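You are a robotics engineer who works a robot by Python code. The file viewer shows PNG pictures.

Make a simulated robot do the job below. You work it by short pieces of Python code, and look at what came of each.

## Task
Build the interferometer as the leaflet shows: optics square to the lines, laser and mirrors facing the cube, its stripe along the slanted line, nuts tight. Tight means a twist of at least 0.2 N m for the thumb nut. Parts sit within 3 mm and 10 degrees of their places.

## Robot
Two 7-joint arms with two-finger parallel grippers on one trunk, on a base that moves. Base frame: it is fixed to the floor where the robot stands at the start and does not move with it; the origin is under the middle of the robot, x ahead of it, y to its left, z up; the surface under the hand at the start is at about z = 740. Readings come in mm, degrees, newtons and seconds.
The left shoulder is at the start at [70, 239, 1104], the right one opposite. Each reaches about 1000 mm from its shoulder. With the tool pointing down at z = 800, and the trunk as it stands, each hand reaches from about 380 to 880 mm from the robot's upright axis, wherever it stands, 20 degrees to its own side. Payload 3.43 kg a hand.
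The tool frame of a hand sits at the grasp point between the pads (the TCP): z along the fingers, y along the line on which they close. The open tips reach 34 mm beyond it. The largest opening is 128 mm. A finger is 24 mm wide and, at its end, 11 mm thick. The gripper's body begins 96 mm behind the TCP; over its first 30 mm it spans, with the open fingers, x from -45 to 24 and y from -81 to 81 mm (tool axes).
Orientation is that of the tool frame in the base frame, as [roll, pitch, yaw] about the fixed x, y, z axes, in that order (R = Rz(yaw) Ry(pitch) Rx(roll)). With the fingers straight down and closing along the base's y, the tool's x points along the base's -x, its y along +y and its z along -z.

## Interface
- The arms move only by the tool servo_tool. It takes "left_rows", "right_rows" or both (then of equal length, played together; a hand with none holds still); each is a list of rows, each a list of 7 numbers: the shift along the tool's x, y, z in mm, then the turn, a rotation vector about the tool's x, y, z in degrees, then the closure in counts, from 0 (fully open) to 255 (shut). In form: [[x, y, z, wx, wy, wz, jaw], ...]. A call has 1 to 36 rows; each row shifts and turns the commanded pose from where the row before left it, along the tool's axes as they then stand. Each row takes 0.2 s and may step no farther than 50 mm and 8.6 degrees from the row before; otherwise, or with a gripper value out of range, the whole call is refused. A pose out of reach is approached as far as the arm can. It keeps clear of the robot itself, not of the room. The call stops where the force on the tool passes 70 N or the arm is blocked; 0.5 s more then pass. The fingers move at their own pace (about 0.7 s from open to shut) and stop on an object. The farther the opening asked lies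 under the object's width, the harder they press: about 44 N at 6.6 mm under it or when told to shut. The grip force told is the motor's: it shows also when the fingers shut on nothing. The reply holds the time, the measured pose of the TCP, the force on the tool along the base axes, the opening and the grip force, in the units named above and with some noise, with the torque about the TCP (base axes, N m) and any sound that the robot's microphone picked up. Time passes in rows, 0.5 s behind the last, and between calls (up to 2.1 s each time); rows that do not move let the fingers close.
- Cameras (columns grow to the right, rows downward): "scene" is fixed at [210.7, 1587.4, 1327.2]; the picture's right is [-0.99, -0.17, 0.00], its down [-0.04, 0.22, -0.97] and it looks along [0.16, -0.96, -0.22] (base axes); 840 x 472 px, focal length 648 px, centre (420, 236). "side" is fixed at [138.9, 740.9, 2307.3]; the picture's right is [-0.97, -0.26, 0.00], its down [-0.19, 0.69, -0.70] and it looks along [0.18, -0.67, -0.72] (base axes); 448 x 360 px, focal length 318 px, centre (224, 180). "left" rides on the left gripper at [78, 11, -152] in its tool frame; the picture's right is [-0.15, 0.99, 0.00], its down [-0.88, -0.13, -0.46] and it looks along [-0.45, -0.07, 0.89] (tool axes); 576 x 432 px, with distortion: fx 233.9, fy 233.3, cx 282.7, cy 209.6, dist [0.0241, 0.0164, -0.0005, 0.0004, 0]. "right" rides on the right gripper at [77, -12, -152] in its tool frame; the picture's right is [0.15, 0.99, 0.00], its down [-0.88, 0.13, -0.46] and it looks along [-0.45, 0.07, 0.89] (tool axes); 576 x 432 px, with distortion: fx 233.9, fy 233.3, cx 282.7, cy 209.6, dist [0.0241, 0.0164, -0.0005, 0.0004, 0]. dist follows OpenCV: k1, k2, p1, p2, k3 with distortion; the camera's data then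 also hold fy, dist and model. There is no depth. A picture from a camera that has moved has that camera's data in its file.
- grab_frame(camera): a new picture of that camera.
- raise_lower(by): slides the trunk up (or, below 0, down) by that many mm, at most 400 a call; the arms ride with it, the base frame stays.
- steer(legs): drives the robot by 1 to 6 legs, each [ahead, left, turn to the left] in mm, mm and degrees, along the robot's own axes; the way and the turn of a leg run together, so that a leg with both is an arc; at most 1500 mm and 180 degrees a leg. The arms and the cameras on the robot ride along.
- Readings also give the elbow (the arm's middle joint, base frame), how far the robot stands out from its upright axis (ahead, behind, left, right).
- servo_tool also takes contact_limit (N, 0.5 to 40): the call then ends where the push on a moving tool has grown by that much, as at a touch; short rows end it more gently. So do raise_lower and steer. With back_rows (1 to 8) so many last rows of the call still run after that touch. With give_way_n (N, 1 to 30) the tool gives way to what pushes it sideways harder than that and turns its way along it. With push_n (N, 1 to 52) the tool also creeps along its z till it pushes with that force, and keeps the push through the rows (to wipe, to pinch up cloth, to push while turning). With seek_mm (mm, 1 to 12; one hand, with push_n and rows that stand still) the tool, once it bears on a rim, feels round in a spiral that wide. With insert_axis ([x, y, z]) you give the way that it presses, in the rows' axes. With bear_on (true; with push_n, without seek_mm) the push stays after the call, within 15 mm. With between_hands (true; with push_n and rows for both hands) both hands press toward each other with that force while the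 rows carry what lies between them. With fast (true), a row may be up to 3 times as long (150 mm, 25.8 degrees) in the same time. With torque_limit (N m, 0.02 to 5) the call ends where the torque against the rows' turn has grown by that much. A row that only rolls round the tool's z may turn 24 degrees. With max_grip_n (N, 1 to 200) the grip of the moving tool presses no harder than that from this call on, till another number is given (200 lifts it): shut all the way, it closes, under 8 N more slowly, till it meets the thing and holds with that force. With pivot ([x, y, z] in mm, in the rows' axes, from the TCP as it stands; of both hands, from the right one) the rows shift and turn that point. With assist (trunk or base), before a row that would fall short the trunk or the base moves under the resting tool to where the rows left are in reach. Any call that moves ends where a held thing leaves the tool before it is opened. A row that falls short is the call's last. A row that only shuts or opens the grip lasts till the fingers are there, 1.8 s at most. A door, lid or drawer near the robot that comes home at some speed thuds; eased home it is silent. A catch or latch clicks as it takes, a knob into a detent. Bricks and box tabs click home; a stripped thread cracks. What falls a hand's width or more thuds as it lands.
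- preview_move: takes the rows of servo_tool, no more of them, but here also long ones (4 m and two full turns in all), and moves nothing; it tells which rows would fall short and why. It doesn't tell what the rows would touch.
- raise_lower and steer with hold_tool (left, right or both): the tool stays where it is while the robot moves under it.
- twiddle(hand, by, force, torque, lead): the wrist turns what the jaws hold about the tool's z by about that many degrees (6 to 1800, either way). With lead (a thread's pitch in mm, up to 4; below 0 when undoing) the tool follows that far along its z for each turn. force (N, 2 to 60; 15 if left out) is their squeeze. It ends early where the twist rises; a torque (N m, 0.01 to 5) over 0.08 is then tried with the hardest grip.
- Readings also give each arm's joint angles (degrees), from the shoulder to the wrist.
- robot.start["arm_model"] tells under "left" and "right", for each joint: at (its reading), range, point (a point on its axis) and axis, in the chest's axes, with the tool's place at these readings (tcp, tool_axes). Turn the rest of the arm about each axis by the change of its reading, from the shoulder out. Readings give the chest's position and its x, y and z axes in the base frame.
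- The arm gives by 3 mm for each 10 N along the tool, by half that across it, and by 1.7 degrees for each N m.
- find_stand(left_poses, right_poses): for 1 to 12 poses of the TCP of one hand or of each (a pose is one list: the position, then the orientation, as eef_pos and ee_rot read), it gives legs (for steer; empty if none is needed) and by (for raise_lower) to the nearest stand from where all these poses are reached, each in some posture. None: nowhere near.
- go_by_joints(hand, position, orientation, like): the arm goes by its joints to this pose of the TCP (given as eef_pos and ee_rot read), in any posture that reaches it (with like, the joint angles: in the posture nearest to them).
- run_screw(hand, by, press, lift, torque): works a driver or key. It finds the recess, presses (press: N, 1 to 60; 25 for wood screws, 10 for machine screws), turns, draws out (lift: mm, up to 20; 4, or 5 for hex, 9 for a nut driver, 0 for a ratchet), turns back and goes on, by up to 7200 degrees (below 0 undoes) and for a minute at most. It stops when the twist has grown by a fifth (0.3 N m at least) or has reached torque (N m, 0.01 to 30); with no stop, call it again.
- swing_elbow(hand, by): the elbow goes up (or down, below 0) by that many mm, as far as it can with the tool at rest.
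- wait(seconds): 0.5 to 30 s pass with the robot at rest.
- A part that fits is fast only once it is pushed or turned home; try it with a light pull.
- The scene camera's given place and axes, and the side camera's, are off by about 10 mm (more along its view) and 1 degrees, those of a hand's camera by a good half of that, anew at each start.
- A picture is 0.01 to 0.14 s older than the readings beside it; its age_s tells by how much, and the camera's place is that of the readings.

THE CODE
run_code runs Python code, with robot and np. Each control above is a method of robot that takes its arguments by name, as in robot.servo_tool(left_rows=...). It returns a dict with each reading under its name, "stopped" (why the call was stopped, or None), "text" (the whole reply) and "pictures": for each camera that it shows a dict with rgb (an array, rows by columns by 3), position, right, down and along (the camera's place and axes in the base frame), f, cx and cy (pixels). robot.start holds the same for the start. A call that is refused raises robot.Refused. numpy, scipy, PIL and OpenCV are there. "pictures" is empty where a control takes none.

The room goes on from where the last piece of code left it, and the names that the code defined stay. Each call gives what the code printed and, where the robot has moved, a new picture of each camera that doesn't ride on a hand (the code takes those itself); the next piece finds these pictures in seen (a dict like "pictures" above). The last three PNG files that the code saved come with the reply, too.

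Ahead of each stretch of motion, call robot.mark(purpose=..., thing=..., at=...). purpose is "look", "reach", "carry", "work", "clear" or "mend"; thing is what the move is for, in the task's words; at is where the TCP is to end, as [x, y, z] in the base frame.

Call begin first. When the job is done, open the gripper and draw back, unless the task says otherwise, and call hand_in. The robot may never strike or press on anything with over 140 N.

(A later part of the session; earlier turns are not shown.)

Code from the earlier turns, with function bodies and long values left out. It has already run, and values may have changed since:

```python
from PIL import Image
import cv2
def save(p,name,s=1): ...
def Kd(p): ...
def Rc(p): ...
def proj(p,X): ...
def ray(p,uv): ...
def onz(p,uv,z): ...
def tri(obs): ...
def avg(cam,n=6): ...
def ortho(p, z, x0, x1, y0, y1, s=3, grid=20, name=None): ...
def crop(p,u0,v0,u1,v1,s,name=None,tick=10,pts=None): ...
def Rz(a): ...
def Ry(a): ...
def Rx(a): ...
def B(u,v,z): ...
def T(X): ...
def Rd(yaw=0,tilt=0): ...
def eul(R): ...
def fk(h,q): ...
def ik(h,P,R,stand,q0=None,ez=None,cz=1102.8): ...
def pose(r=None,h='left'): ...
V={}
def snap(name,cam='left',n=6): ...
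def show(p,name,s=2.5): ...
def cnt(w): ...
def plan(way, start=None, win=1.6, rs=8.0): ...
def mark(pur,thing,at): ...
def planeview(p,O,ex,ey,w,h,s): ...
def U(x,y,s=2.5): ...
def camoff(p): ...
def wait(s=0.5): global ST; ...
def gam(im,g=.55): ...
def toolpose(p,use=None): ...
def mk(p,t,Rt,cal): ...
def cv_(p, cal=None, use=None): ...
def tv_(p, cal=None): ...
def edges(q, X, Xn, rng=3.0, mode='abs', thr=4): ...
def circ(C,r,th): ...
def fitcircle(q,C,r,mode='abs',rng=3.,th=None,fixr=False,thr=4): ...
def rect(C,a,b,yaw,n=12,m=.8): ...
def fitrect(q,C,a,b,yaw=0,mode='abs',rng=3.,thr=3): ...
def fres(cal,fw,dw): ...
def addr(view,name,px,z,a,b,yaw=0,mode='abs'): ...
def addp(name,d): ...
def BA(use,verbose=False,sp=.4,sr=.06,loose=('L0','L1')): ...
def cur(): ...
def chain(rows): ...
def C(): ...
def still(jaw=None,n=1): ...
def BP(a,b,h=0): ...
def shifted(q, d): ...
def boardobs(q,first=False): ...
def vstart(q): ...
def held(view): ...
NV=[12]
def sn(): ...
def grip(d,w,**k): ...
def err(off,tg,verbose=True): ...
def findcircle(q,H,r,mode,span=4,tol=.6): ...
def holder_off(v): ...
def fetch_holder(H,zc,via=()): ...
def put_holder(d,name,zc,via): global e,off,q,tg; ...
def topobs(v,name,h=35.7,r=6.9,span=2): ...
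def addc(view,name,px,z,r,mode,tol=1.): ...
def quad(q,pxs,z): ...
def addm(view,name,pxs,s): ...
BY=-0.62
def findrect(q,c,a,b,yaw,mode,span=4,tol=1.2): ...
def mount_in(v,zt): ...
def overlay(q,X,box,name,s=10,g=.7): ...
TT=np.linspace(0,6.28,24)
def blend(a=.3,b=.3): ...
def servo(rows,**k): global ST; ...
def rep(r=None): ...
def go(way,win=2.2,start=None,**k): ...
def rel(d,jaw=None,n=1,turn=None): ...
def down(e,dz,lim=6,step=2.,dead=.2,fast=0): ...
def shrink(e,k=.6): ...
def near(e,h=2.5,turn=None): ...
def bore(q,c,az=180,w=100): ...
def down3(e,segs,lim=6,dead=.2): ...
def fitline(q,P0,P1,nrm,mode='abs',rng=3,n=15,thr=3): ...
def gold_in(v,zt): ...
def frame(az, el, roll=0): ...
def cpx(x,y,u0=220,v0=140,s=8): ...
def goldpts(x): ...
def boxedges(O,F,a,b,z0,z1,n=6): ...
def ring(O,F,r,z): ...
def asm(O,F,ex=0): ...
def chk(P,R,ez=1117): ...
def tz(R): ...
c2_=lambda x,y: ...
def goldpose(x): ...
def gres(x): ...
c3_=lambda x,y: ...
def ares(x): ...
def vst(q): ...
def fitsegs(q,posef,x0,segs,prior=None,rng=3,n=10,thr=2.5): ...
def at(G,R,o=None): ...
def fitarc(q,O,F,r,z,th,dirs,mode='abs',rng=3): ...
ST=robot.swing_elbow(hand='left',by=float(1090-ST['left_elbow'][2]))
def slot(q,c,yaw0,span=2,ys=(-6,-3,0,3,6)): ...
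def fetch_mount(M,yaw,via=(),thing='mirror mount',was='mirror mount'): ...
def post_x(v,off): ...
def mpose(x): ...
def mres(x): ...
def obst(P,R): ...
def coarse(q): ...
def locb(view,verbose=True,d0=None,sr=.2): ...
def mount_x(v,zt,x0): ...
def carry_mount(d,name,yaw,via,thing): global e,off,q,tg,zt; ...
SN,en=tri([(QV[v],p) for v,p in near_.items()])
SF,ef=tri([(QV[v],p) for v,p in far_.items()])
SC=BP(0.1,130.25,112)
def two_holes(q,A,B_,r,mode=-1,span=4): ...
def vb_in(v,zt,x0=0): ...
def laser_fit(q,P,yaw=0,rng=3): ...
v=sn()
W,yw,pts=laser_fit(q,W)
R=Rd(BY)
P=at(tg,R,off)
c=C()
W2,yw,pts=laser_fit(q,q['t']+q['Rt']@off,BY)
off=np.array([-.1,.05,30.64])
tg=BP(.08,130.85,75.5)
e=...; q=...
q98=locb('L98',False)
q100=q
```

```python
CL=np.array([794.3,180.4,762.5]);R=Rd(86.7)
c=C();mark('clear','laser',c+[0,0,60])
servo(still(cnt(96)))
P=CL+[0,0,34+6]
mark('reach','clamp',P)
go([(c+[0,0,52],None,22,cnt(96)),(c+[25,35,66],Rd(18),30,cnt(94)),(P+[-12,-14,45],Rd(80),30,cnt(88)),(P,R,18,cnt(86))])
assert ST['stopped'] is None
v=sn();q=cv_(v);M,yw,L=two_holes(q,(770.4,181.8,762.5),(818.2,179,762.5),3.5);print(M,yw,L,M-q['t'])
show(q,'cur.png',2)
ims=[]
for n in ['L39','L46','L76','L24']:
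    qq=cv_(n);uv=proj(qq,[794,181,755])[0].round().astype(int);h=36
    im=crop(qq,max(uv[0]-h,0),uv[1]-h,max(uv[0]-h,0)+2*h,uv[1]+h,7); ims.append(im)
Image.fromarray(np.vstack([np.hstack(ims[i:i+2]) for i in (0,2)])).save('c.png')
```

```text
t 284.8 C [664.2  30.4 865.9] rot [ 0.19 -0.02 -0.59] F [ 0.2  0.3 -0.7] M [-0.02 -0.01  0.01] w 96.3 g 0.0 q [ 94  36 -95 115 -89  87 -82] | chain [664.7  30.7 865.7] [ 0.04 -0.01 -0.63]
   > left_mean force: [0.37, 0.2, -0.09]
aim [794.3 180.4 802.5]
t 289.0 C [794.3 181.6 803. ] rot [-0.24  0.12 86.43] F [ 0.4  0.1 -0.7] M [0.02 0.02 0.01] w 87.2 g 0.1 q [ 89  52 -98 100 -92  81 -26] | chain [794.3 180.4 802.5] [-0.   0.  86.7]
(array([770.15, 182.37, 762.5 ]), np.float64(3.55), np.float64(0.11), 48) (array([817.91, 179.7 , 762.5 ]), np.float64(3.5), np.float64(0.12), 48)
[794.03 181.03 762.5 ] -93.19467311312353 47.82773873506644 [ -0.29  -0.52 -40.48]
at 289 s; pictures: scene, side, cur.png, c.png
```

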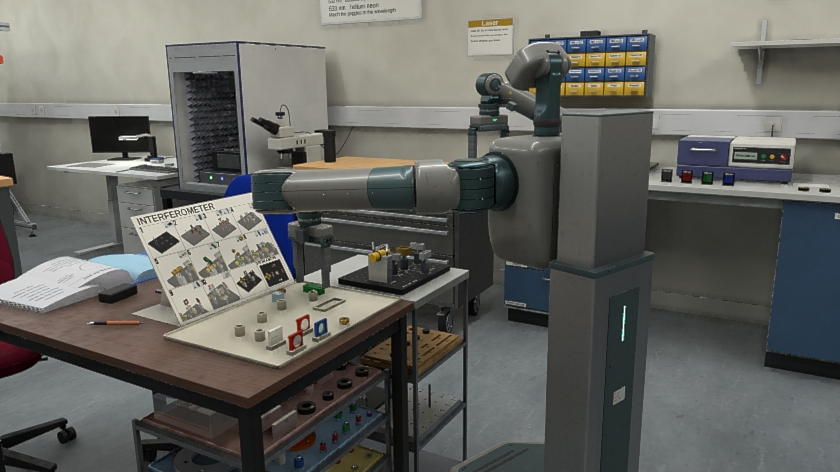

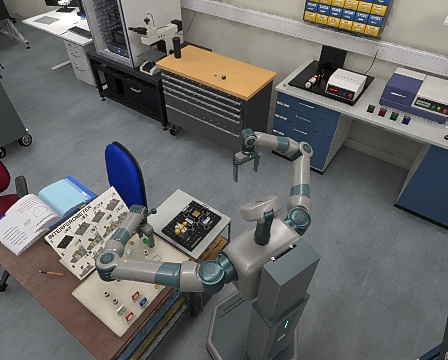

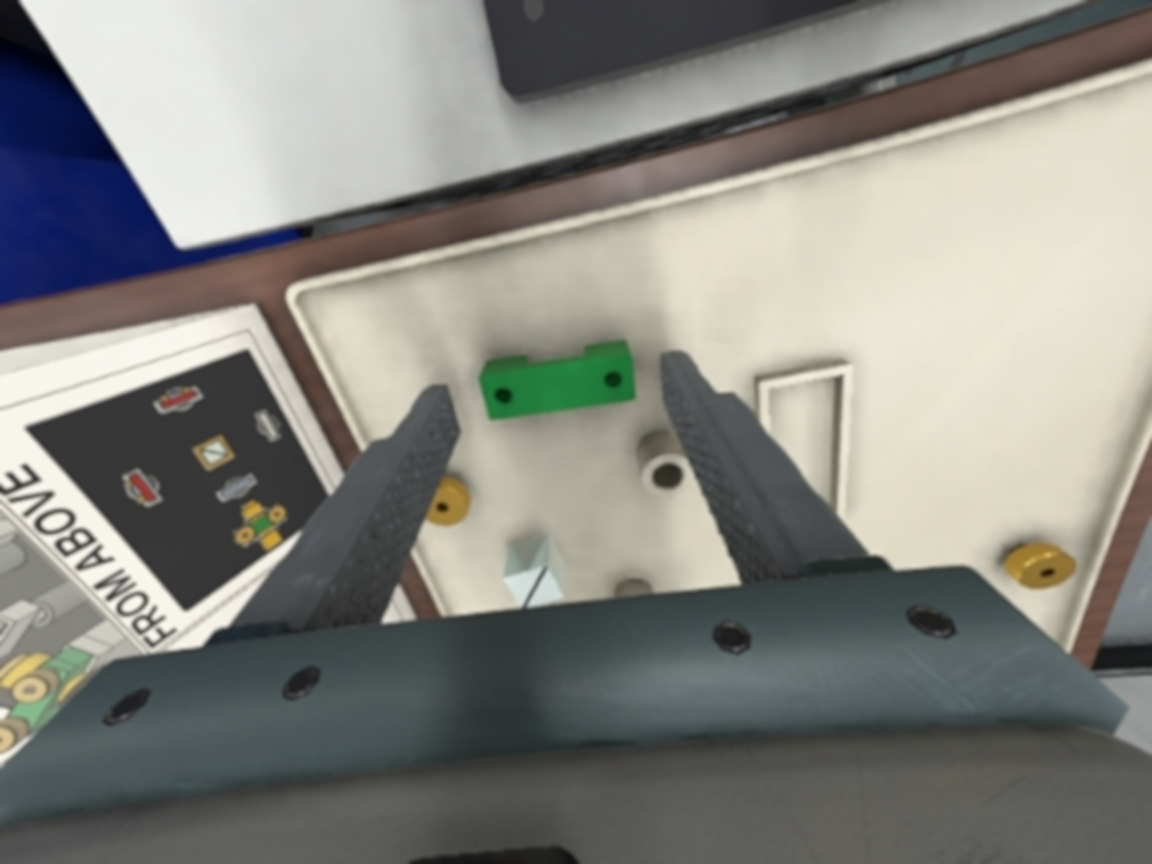

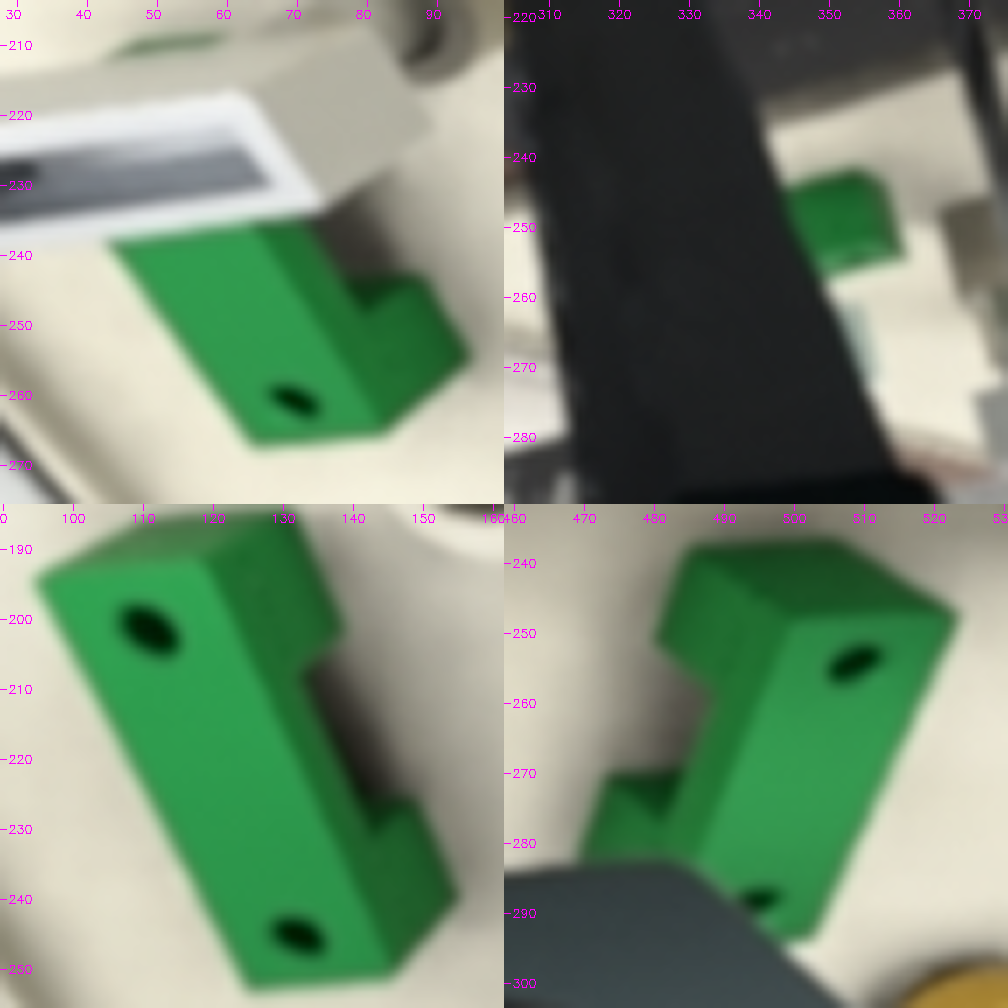

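```python
mark('reach','clamp',M+[0,0,19])
servo(rel((-.2,-.35,-10),cnt(82),turn=(0,0,.15))+rel((0,0,-8),cnt(77))+rel((0,0,-3.3),cnt(73))+still(cnt(73))+still(255))
assert ST['stopped'] is None
v=sn();qt=tv_(v)
def holes_in_hand(qt,z=19.5,r=3.55):
    for it in range(3):
        a=findcircle(qt,(0,-24,z),r,1,2,.8);b=findcircle(qt,(0,24,z),r,1,2,.8)
        L=np.linalg.norm(b[0]-a[0]);zc=qt['position'][2];z2=zc+(z-zc)*48/L
        if it<2: z=z2
    print(a,b,L);d=b[0]-a[0];return (a[0]+b[0])/2,np.degrees(np.arctan2(-d[0],d[1]))
off,ang=holes_in_hand(qt);print(off,ang)
Image.fromarray(crop(qt,200,160,360,250,6,pts=proj(qt,np.r_[circ(off+[0,24,0],3.55,TT),circ(off-[0,24,0],3.55,TT)]))).save('c.png')
```

```text
t 291.3 C [792.8 181.4 782. ] rot [-0.04  0.1  86.75] F [-0.2 -0.8  0. ] M [ 0.02  0.02 -0.01] w 65.5 g 43.4 q [ 87  52 -99 100 -94  79 -25] | chain [794.1 180.4 781.3] [-0.06  0.03 86.78]
   > left_mean force: [0.1, -0.01, 0.03]
(array([ -1.19, -24.5 ,  20.46]), np.float64(3.66), np.float64(0.27), 48) (array([-1.26, 23.48, 20.46]), np.float64(3.61), np.float64(0.14), 48) 47.980060081000694
[-1.23 -0.51 20.46] 0.0896582198032873
at 291 s; pictures: scene, side, c.png
```

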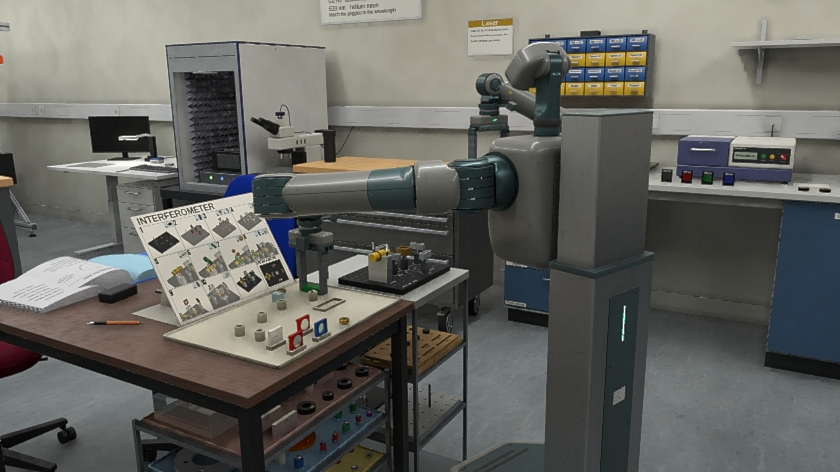

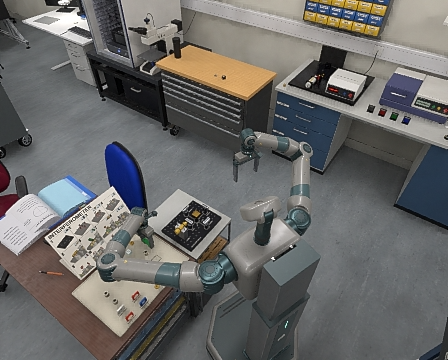

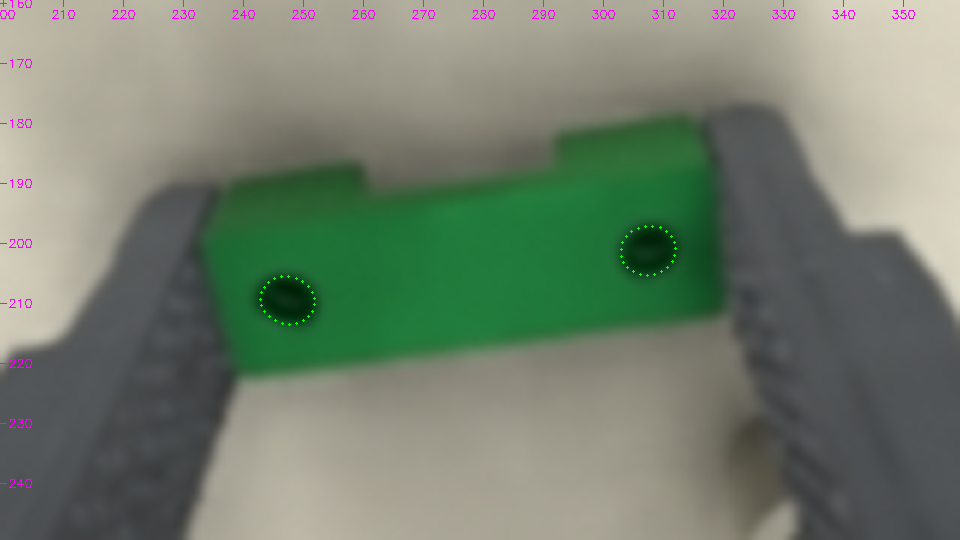

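```python
offb=off+[0,0,19];R=Rd(90-.7);P=at(SC,R,offb);print(P)
mark('carry','clamp',P+[0,0,-34.5])
c=C()
go([(c+[0,0,20],None,11),(c+[-12,-12,70],None,20),(P+[42,55,15],R,22),(P+[8,10,16],R,18),(P+[0,0,13],R,10)])
assert ST['stopped'] is None
e,q=err(offb,SC);qt=tv_('L%d'%(NV[0]-1));o2,ang=holes_in_hand(qt,20.4);print(o2,ang)
show(q,'cur.png',2);Image.fromarray(crop(q,200,130,360,260,6,pts=proj(q,np.r_[circ((*SN[:2],SC[2]),2.5,TT),circ((*SF[:2],SC[2]),2.5,TT)]))).save('c.png')
```

```text
[663.39  29.82 910.76]
aim [663.39  29.82 923.76]
t 295.1 C [663.4  28.2 922.7] rot [ 0.19 -0.21 89.16] F [ 0.2 -0.  -0.8] M [ 0.01 -0.02  0.04] w 65.5 g 43.8 q [ 99  36 -93 114 -82  89   6] | chain [663.4  29.8 923.8] [-0.   0.  89.3]
locb L103 n 28 rms 0.09 d [ 1.3   0.78 -0.51 -0.03 -0.04 -0.03] tcp [664.71  28.94 922.24] rot [ 0.15 -0.18 89.13]
err [ 1.22 -0.76 11.48]
(array([ -0.95, -24.2 ,  20.15]), np.float64(3.49), np.float64(0.24), 48) (array([-1.37, 23.8 , 20.15]), np.float64(3.75), np.float64(0.08), 48) 48.00092972554328
[-1.16 -0.2  20.15] 0.49981499336359697
at 295 s; pictures: scene, side, cur.png, c.png
```

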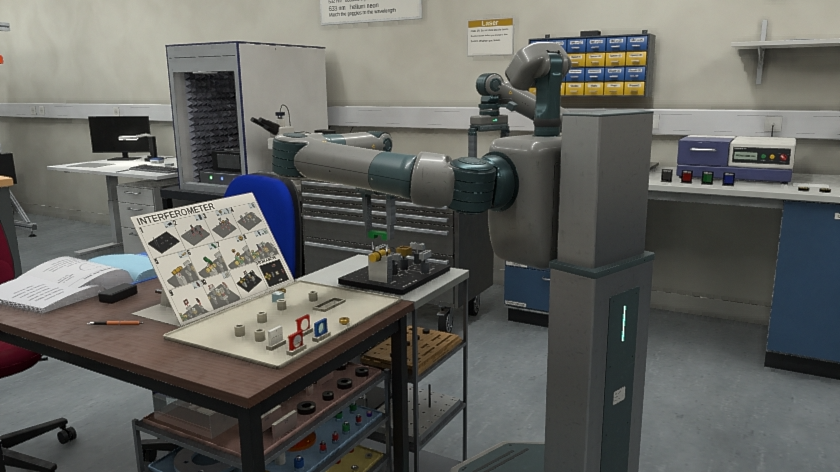

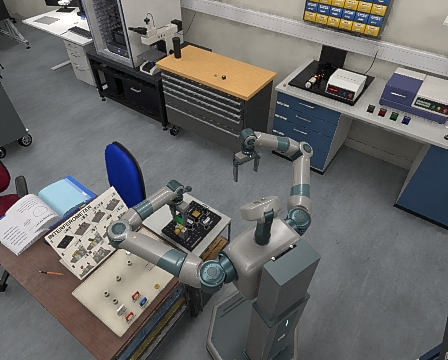

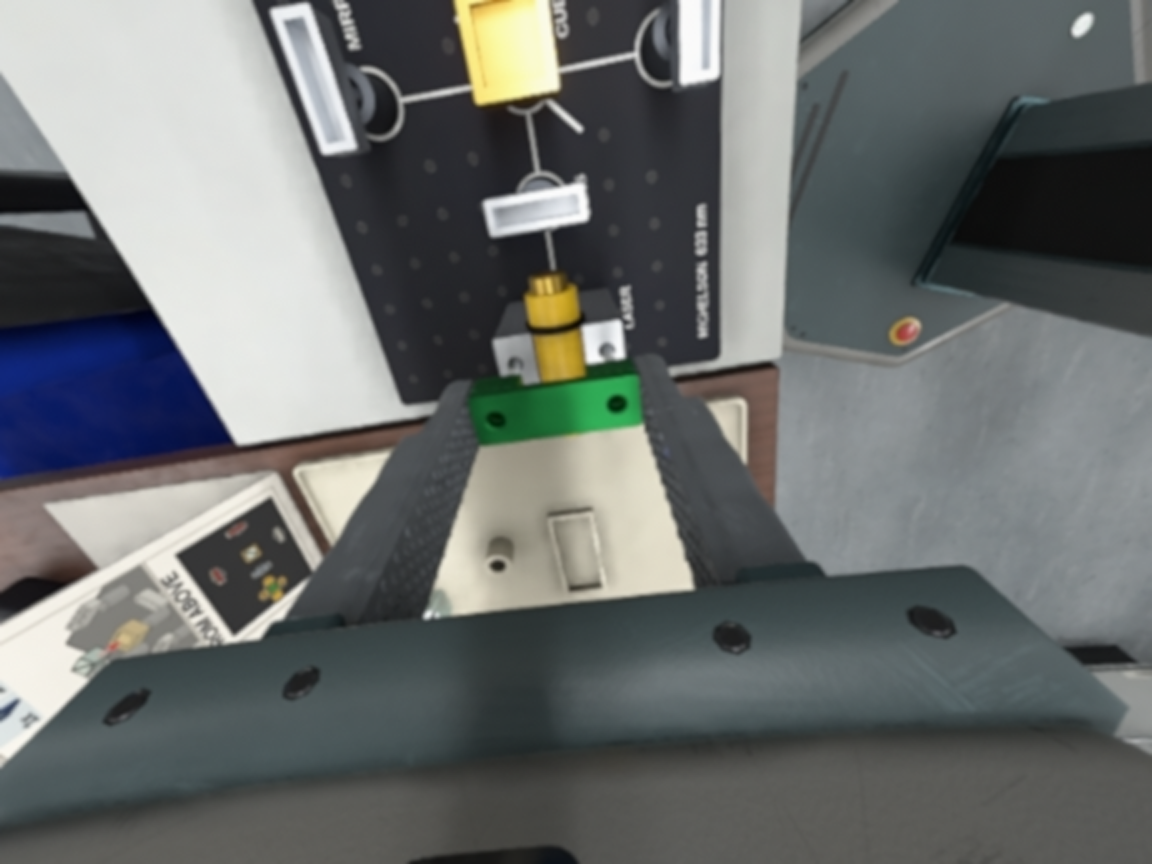

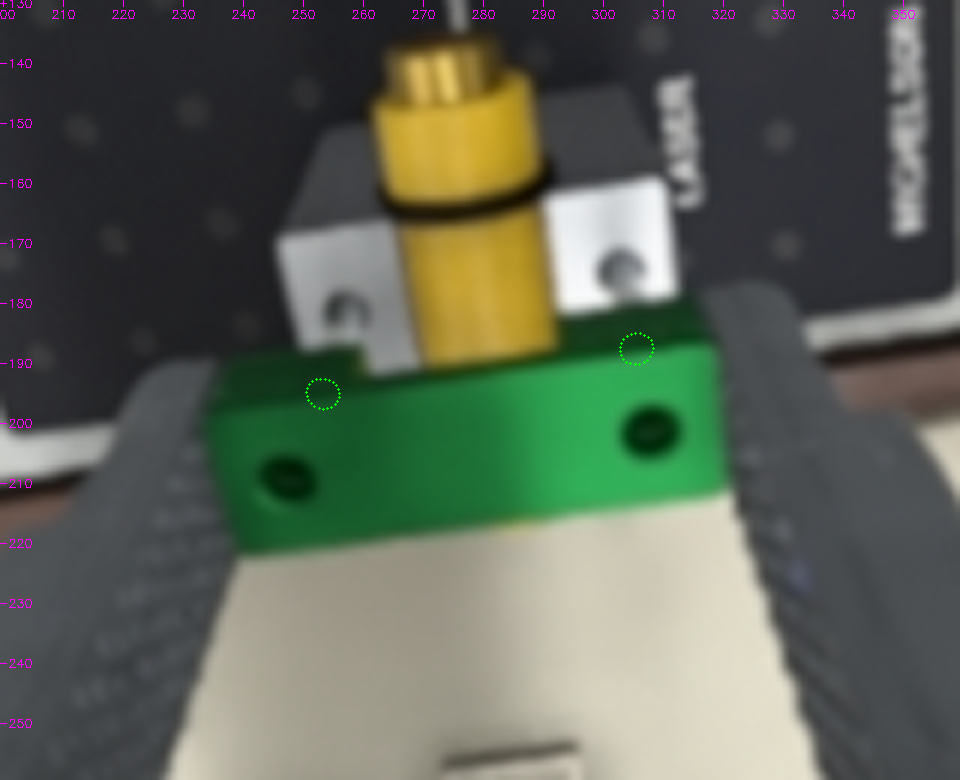

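```python
offb=np.array([-1.22,-.4,39.4]);e=q['t']+q['Rt']@offb-SC
near(shrink(e),2.5);assert ST['stopped'] is None
e,q=err(offb,SC)
if np.linalg.norm(e[:2])<1.5:
    down3(shrink(e),[(e[2]+2.5,1.2),(28,4.7),(7,1.2)],6,dead=.35)
    e,q=err(offb,SC)
Image.fromarray(crop(q,200,130,360,260,6)).save('c.png')
```

```text
t 296.0 C [662.1  30.8 914.3] rot [ 0.26 -0.18 89.16] F [-0.4 -0.3 -0.5] M [-0.03  0.01 -0.01] w 65.5 g 43.8 q [ 98  36 -93 115 -83  89   7] | chain [662.8  29.7 914.4] [ 0.05 -0.05 89.27]
locb L104 n 26 rms 0.11 d [ 1.24 -2.11  0.65  0.07  0.   -0.01] tcp [663.35  28.65 914.94] rot [ 0.27 -0.24 89.15]
err [-0.32 -1.    4.25]
t 300.6 C [663.   30.7 874. ] rot [ 0.01 -0.16 89.35] F [-0.4  0.   0.8] M [0.   0.   0.01] w 65.5 g 44.2 q [ 96  36 -96 115 -87  86   7] | chain [662.7  30.6 872.1] [ 0.1  -0.08 89.24]
   > stopped in row 19 (left hand): the force on the tool changed by as much as was asked; the commanded pose now lies on the row's line, as far along as the tool got
locb L105 n 26 rms 0.09 d [ 0.89 -0.65  0.05  0.04  0.05 -0.07] tcp [663.86  30.06 874.07] rot [ 0.06 -0.2  89.28]
err [  0.33   0.37 -36.63]
at 301 s; pictures: scene, side, c.png
```

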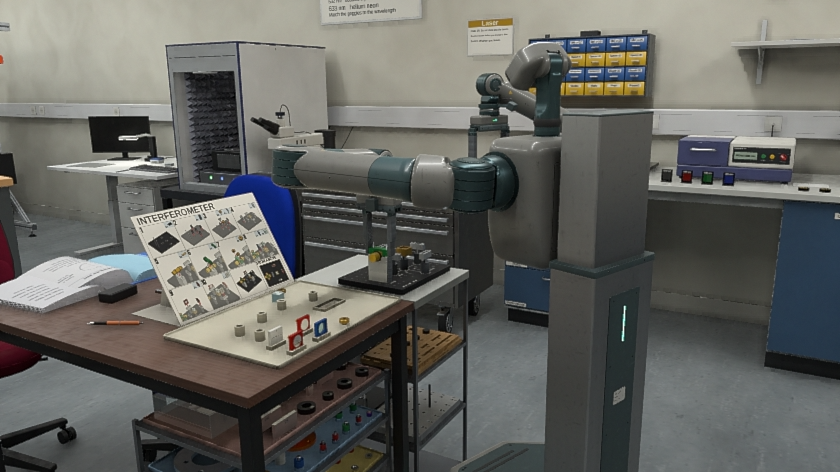

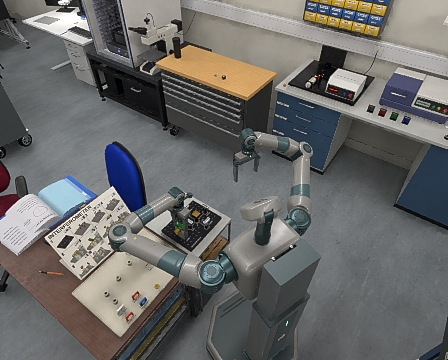

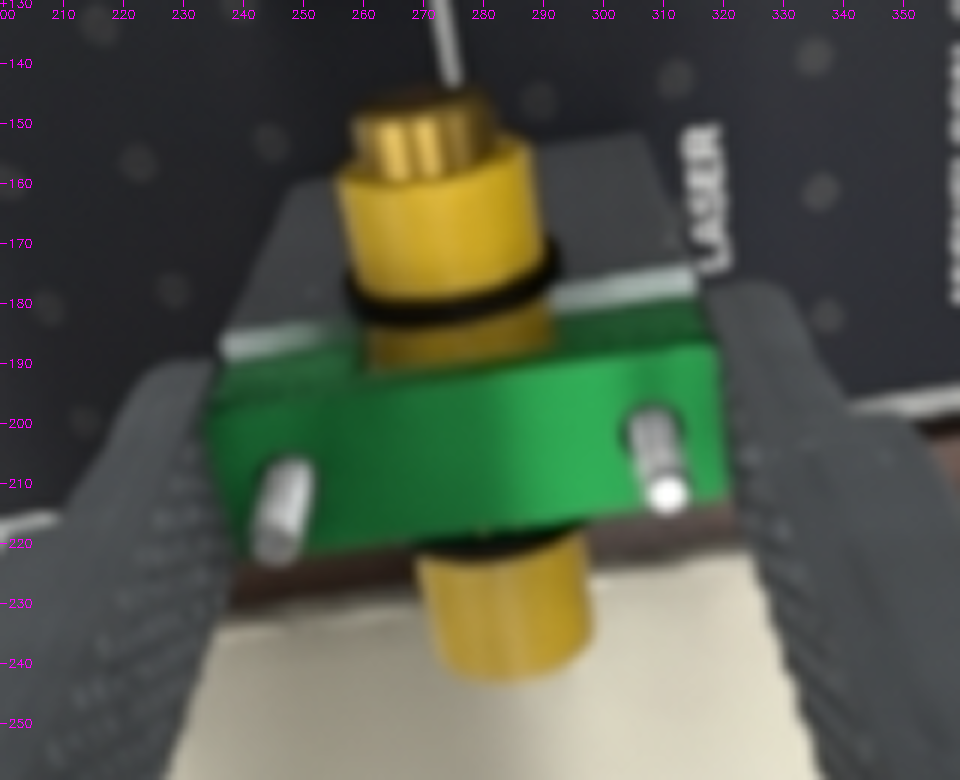

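```python
print(onz(q,[[310.7,211.8],[245.5,220]],SC[2]),SN,SF)
f=fitcircle(q,np.array([*SN[:2],SC[2]]),2.3,1,2);print(f)
ims=[]
for N in ([568.9,339.3,750],[866.6,235.2,750]):
  c_=[]
  for n in V:
    if not n.startswith('L'): continue
    try: qq=cv_(n)
    except Exception as e_: continue
    uv=proj(qq,N)[0]; d=np.array(N)-qq['position']
    if 30<uv[0]<546 and 25<uv[1]<295 and np.linalg.norm(d)<420: c_.append((n,uv.round().astype(int),qq,np.degrees(np.arctan2(-d[2],np.hypot(d[0],d[1])))))
  for n,uv,qq,el in c_[:18]:
    im=crop(qq,uv[0]-25,uv[1]-25,uv[0]+25,uv[1]+25,4,tick=0);cv2.putText(im,'%s %d'%(n,el),(2,14),0,.5,(255,0,255),1);ims.append(im)
while len(ims)%6: ims.append(ims[0]*0)
Image.fromarray(np.vstack([np.hstack(ims[i:i+6]) for i in range(0,len(ims),6)])).save('c.png')
print([ (j['range']) for j in robot.start['arm_model']['left']['joints']] if 'joints' in robot.start['arm_model']['left'] else robot.start['arm_model']['left'])
```

```text
[[639.82  31.73 871.3 ]
 [687.28  30.64 871.3 ]] [640.06  31.61 871.33] [687.93  30.9  871.32]
(array([639.75,  32.  , 871.3 ]), np.float64(2.15), np.float64(0.07), 48)
{'at': [88.82, 36.17, -63.15, 119.07, -77.65, 113.15, -94.8], 'range': [[-66.0, 170.0], [-23.0, 147.0], [-147.0, 147.0], [2.0, 144.0], [-164.0, 164.0], [-115.0, 115.0], [-172.0, 172.0]], 'point': [[65.6, 163.7, 0.6], [65.6, 239.9, 0.5], [169.3, 315.7, -1.2], [428.8, 469.2, 9.1], [468.3, 375.9, 58.2], [485.4, 166.2, 148.4], [485.8, 166.2, 93.4]], 'axis': [[0.0, -1.0, 0.0004], [0.0166, 0.0004, 0.9999], [-0.8072, -0.5901, 0.0136], [0.2517, -0.365, -0.8963], [-0.0746, 0.9161, -0.394], [0.9964, 0.0841, 0.0069], [-0.007, 0.0003, 1.0]], 'slides': [False, False, False, False, False, False, False], 'tcp': [487.0, 166.2, -87.6], 'tool_axes': [[-1.0, -0.0004, -0.007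], [-0.0004, 1.0, -0.0003], [0.007, -0.0003, -1.0]]}
at 301 s; pictures: c.png
```

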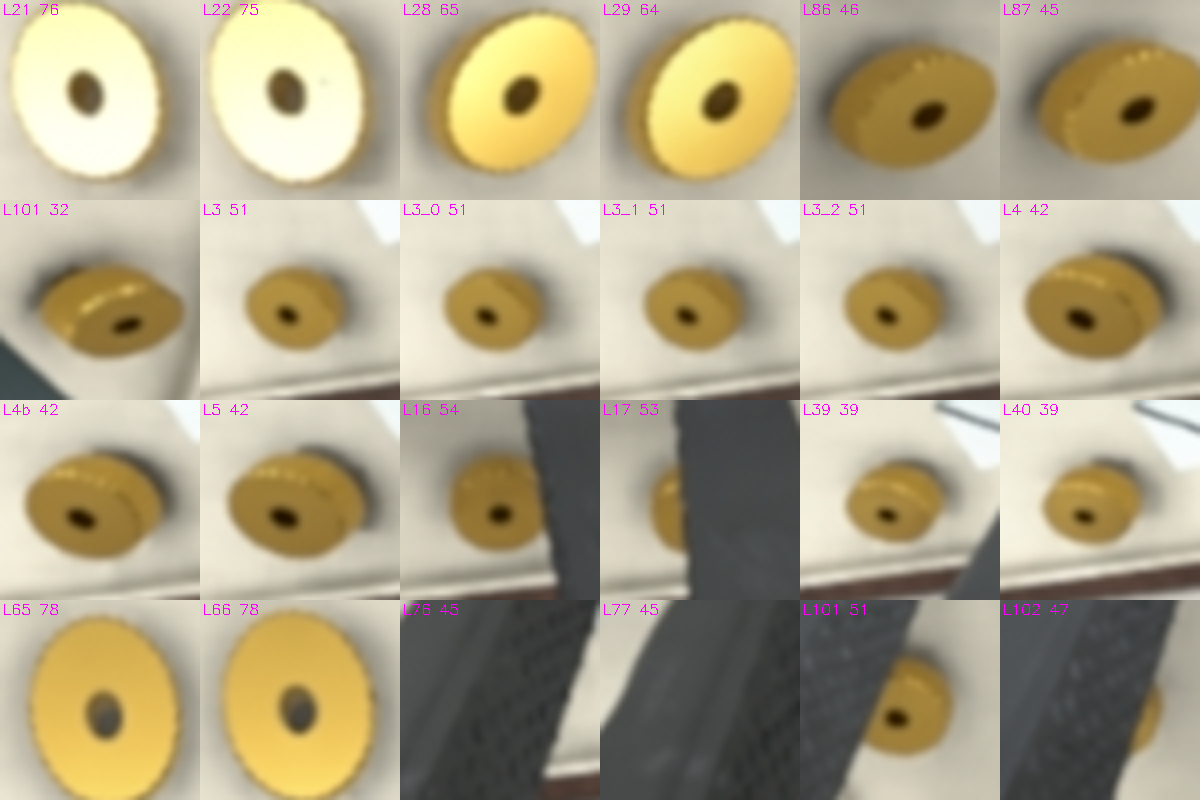

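```python
for N,names in (([568.9,339.3,756],['L21','L22','L28','L29','L86','L87','L101']),([866.6,235.2,756],['L3','L4','L5','L16','L39','L65','L66','L101','L98'])):
    ob=[]
    for n in names:
        qq=cv_(n);f=findcircle(qq,N,2.6,-1,4,1)
        if f: ob.append((qq,proj(qq,f[0])[0]))
    print(tri(ob))
for y in (130,190): chk((569,339,781),Rd(y))
for y in (195,90,-45): chk((640,31.7,903),Rd(y));chk((688,31,903),Rd(y))
for y in (0,45,90): chk((866,235,781),Rd(y))
```

```text
(array([568.53, 339.12, 757.74]), [array([ 0.7, -0.2]), array([ 0.5, -0.2]), array([-0.1,  1.7]), array([-0.2, -0.1]), array([ 1.1, -0.4]), array([-1.9,  0.2]), array([ 1.5, -0. ])])
(array([865.67, 235.1 , 757.5 ]), [array([-0. , -1.5]), array([-0.9, -0.7]), array([-1. ,  0.2]), array([ 0.8, -0. ]), array([-0.5,  0.4]), array([-1.9, -4.1]), array([ 0.2, -2.7]), array([0.5, 0.1]), array([-0.3, -0.7])])
[569 339 781] [ 106.   83. -126.  140. -104.   76.   27.] 0.0 elbow [ 468.  649. 1106.] wrist [ 569.  339. 1017.]
[569 339 781] [ 105.   84. -125.  140. -104.   76.   87.] 0.0 elbow [ 467.  649. 1105.] wrist [ 569.  339. 1017.]
[640.  32. 903.] [ 92.  36. -87. 118. -86.  93. 116.] 0.0 elbow [ 674.  368. 1118.] wrist [ 640.   32. 1139.]
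[688  31 903] [ 92.  36. -87. 110. -87.  93. 108.] 0.0 elbow [ 674.  368. 1118.] wrist [ 688.   31. 1139.]
[640.  32. 903.] [ 92.  36. -87. 118. -86.  93.  11.] 0.0 elbow [ 674.  368. 1118.] wrist [ 640.   32. 1139.]
[688  31 903] [ 92.  36. -87. 110. -87.  93.   3.] 0.0 elbow [ 674.  368. 1118.] wrist [ 688.   31. 1139.]
[640.  32. 903.] [  92.   36.  -87.  118.  -86.   93. -124.] 0.0 elbow [ 674.  367. 1118.] wrist [ 640.   32. 1139.]
[688  31 903] [  92.   36.  -87.  110.  -87.   93. -132.] 0.0 elbow [ 674.  368. 1118.] wrist [ 688.   31. 1139.]
[866 235 781] [  94.   50. -111.   83.  -85.   73. -129.] 0.0 elbow [ 639.  466. 1114.] wrist [ 866.  235. 1017.]
[866 235 781] [  94.   50. -111.   83.  -85.   73.  -84.] 0.0 elbow [ 639.  466. 1115.] wrist [ 866.  235. 1017.]
[866 235 781] [  94.   50. -111.   83.  -85.   73.  -39.] 0.0 elbow [ 639.  466. 1115.] wrist [ 866.  235. 1017.]
at 301 s; pictures: none, as the robot has not moved
```

```python
N1=np.array([568.6,339.2,757.6]);N2=np.array([865.9,235.1,757.6])
SN=np.array([639.9,31.7,871.3]);SF=np.array([687.8,31.0,871.3])
c=C();mark('clear','clamp',c+[0,0,45])
servo(still(cnt(77)))
P=N1+[0,0,40];R=Rd(170)
mark('reach','thumb nut',P)
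go([(c+[0,3,42],None,22,cnt(77)),(c+[-15,60,52],Rd(102),35,cnt(70)),(P+[10,-35,50],Rd(163),38,cnt(46)),(P,R,18,cnt(44))])
assert ST['stopped'] is None
v=sn();q=cv_(v);f=findcircle(q,N1,2.6,-1,4,1);print(f,f[0]-q['t'])
show(q,'cur.png',2);overlay(q,np.r_[circ(f[0],f[1],TT),circ(f[0],12,TT)],(235,160,325,240),'c.png',10,.8)
```

```text
t 301.9 C [662.5  30.9 873.3] rot [ 0.12 -0.26 89.24] F [-0.1  0.1  0.5] M [-0.02 -0.02 -0.02] w 76.6 g 0.1 q [ 95  36 -96 115 -87  86   7] | chain [663.   30.7 874. ] [ 0.08 -0.1  89.27]
   > left_mean force: [-0.04, -0.11, -0.04]
aim [568.6 339.2 797.6]
t 305.9 C [568.  338.8 796.2] rot [  0.07  -0.01 169.97] F [-0.3  0.4 -0.1] M [-0.01 -0.01  0.04] w 44.4 g 0.0 q [  87   86 -102  142 -102   81   66] | chain [568.6 339.2 797.6] [  0.   0. 170.]
(array([567.89, 338.23, 757.6 ]), np.float64(2.91), np.float64(0.06), 48) [ -0.12  -0.6  -38.59]
at 306 s; pictures: scene, side, cur.png, c.png
```

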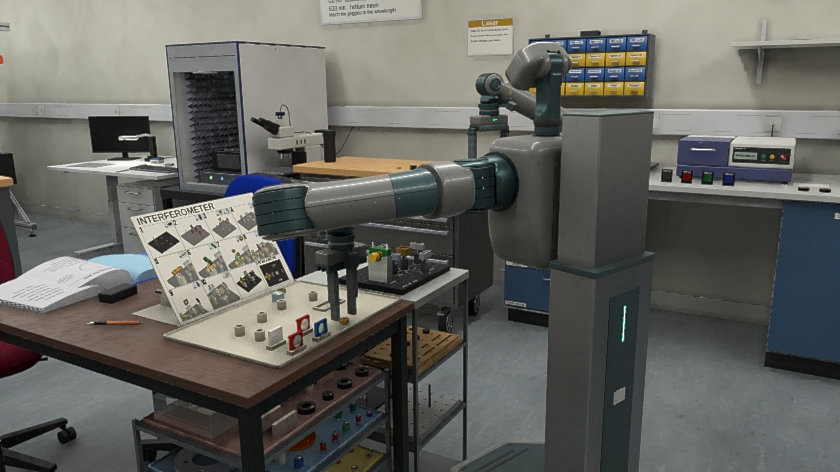

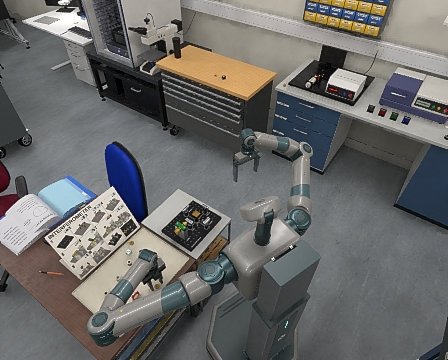

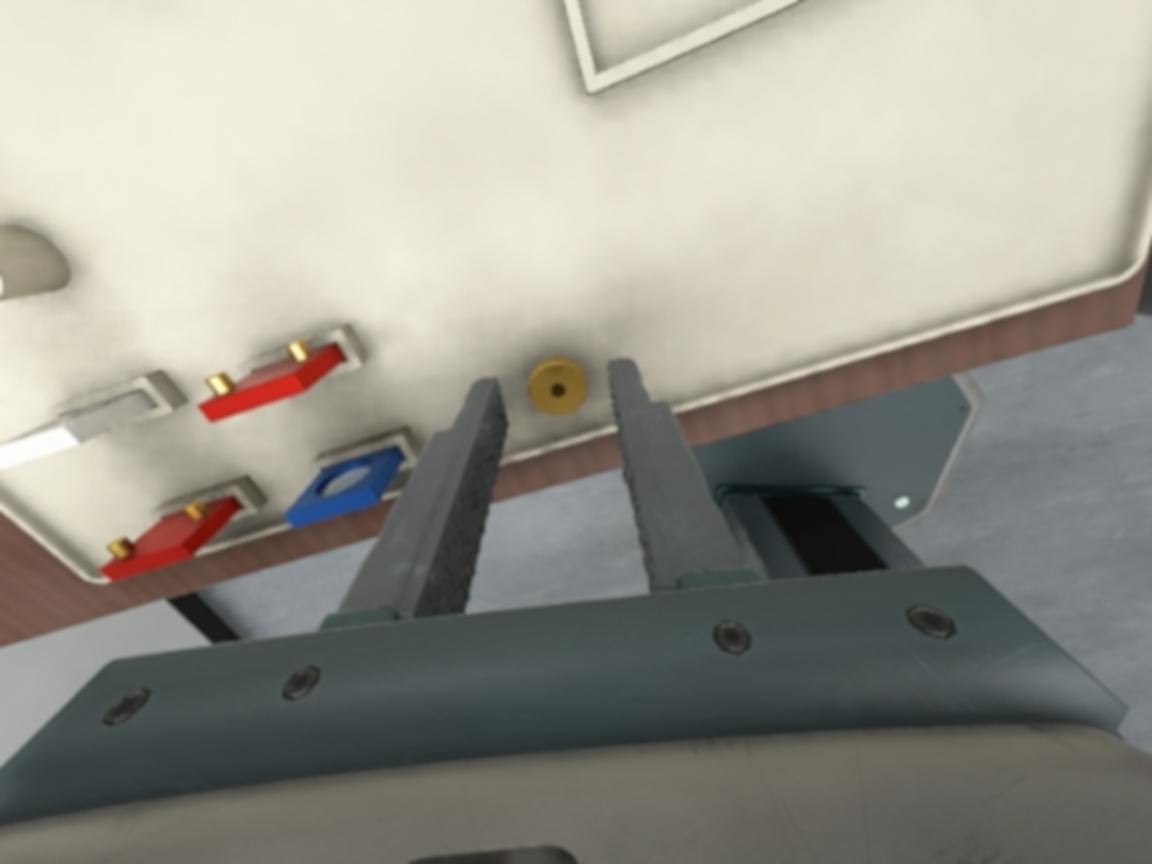

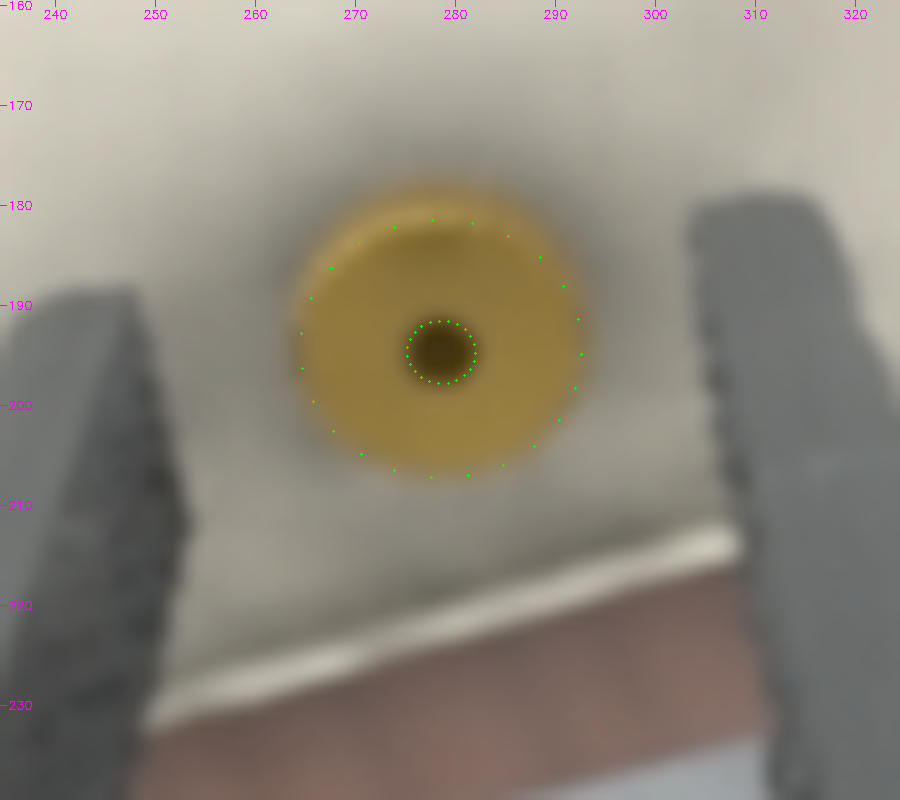

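```python
mark('reach','thumb nut',f[0]+[0,0,23.5])
servo(rel((-.1,-.35,-8),cnt(40))+rel((0,0,-5),cnt(35))+rel((0,0,-2),cnt(33)));assert ST['stopped'] is None
v=sn();q=cv_(v);f=findcircle(q,f[0],2.8,-1,4,1);d=f[0]-q['t'];print(f,d,q['Rt'].T@d)
if np.linalg.norm(d[:2])>.8: grip((d[0]*.55,d[1]*.55,0),33)
else: servo(still(255))
v=sn();q=cv_(v);f=findcircle(q,f[0],2.8,-1,4,1);d=f[0]-q['t'];print(f,d,q['Rt'].T@d)
overlay(q,np.r_[circ(f[0],f[1],TT),circ(f[0],ST['left_grip_width']/2,TT)],(235,165,325,245),'c.png',10,.8)
```

```text
t 307.6 C [568.1 338.2 781.4] rot [ -0.02  -0.02 170.14] F [ 0.2 -0.2 -1.4] M [-0.    0.01 -0.02] w 34.6 g 0.1 q [  85   85 -103  141 -104   79   67] | chain [568.3 338.7 782.2] [  0.02  -0.   169.99]
(array([568.17, 339.15, 757.6 ]), np.float64(2.97), np.float64(0.04), 48) [  0.07   1.   -23.83] [-0.1  -0.99 23.83]
t 308.4 C [567.8 339.4 782.3] rot [  0.05  -0.08 170.06] F [ 0.1  0.  -0.2] M [ 0.    0.04 -0.01] w 24.3 g 44.1 q [  85   85 -103  141 -104   79   67] | chain [568.3 339.1 782. ] [  0.01  -0.01 170.03]
   > left_mean force: [0.16, 0.32, 0.29]
(array([567.18, 339.68, 757.6 ]), np.float64(2.97), np.float64(0.06), 48) [ -0.57   0.25 -24.7 ] [-0.57 -0.17 24.7 ]
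at 308 s; pictures: scene, side, c.png
```

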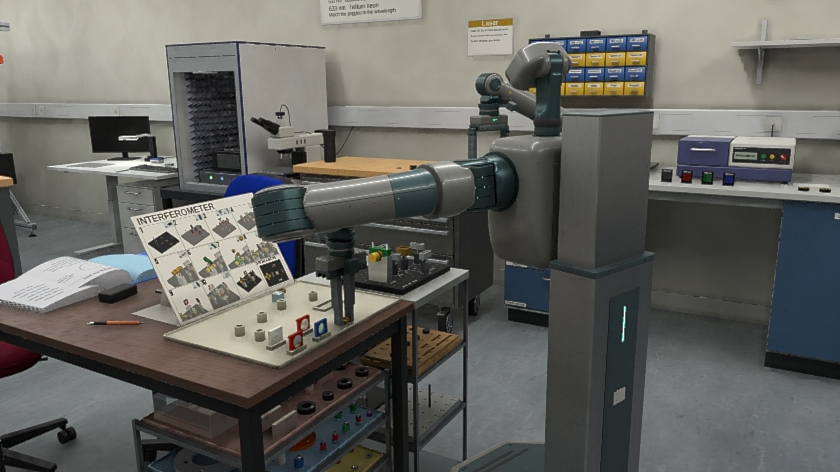

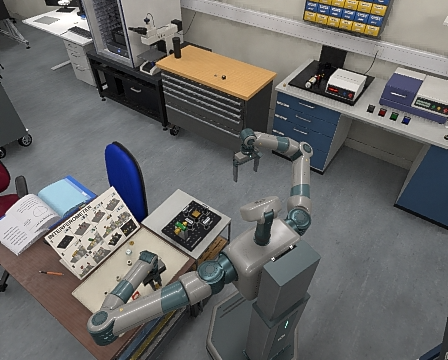

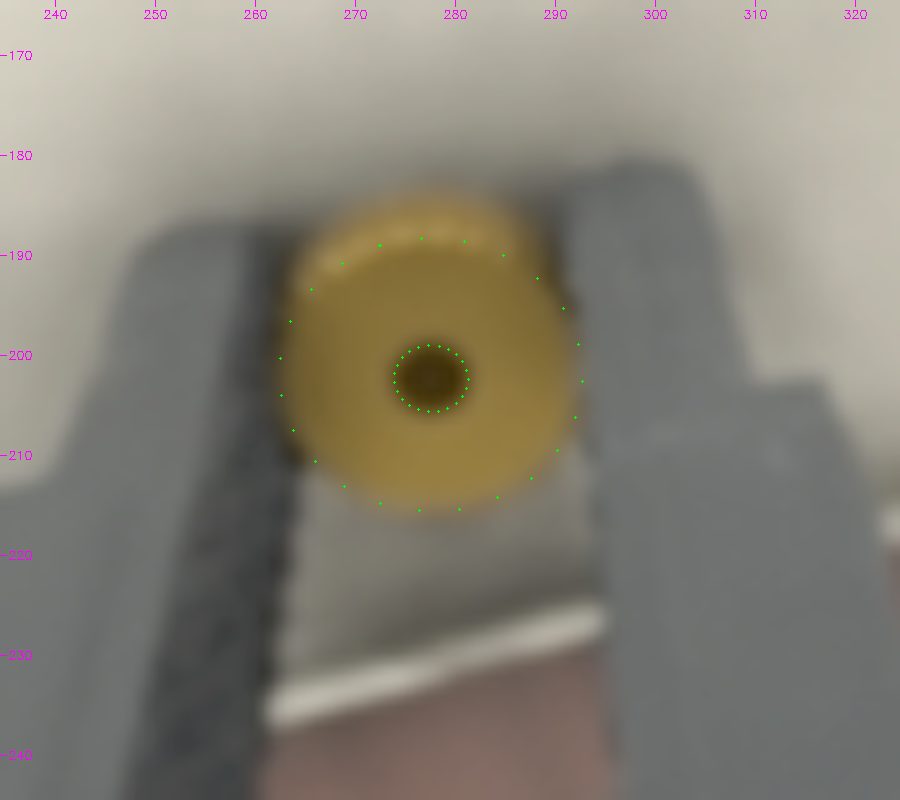

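```python
def nut_in_hand(v,z):
    qt=tv_(v);f=findcircle(qt,(0,0,z),2.95,1,4,.6);print('nut',f);return f[0]
off=nut_in_hand(v,24.1);offb=off+[0,0,14.9];R=Rd(180);P=at(SN,R,offb);print(P)
mark('carry','thumb nut',P)
c=C()
go([(c+[0,0,20],None,11),(c+[6,-30,48],None,20),((615,170,870),Rd(176),26),(P+[-8,62,15],R,24),(P+[-1,10,16],R,18),(P+[0,0,12],R,10)])
assert ST['stopped'] is None
e,q=err(offb,SN);o2=nut_in_hand('L%d'%(NV[0]-1),24.1)
show(q,'cur.png',2);overlay(q,np.r_[circ(SN,2.2,TT),circ(SF,2.2,TT)],(215,110,345,240),'c.png',7,.8)
```

```text
nut (array([-0.29, -0.11, 24.1 ]), np.float64(2.96), np.float64(0.07), 48)
[640.19  31.59 910.3 ]
aim [640.19  31.59 922.3 ]
t 313.0 C [640.   29.7 921.4] rot [  0.1    0.14 179.74] F [-0.5 -0.2 -0.3] M [ 0.   -0.03  0.01] w 24.3 g 44.0 q [101  36 -95 119 -82  87 101] | chain [640.2  31.6 922.3] [  0.   0. 180.]
locb L109 n 33 rms 0.08 d [2.14 0.38 0.93 0.16 0.17 0.03] tcp [642.1   30.03 922.32] rot [ -0.06  -0.03 179.77]
err [ 1.89 -1.52 12.02]
nut (array([-0.33, -0.1 , 24.1 ]), np.float64(2.87), np.float64(0.05), 48)
at 313 s; pictures: scene, side, cur.png, c.png
```

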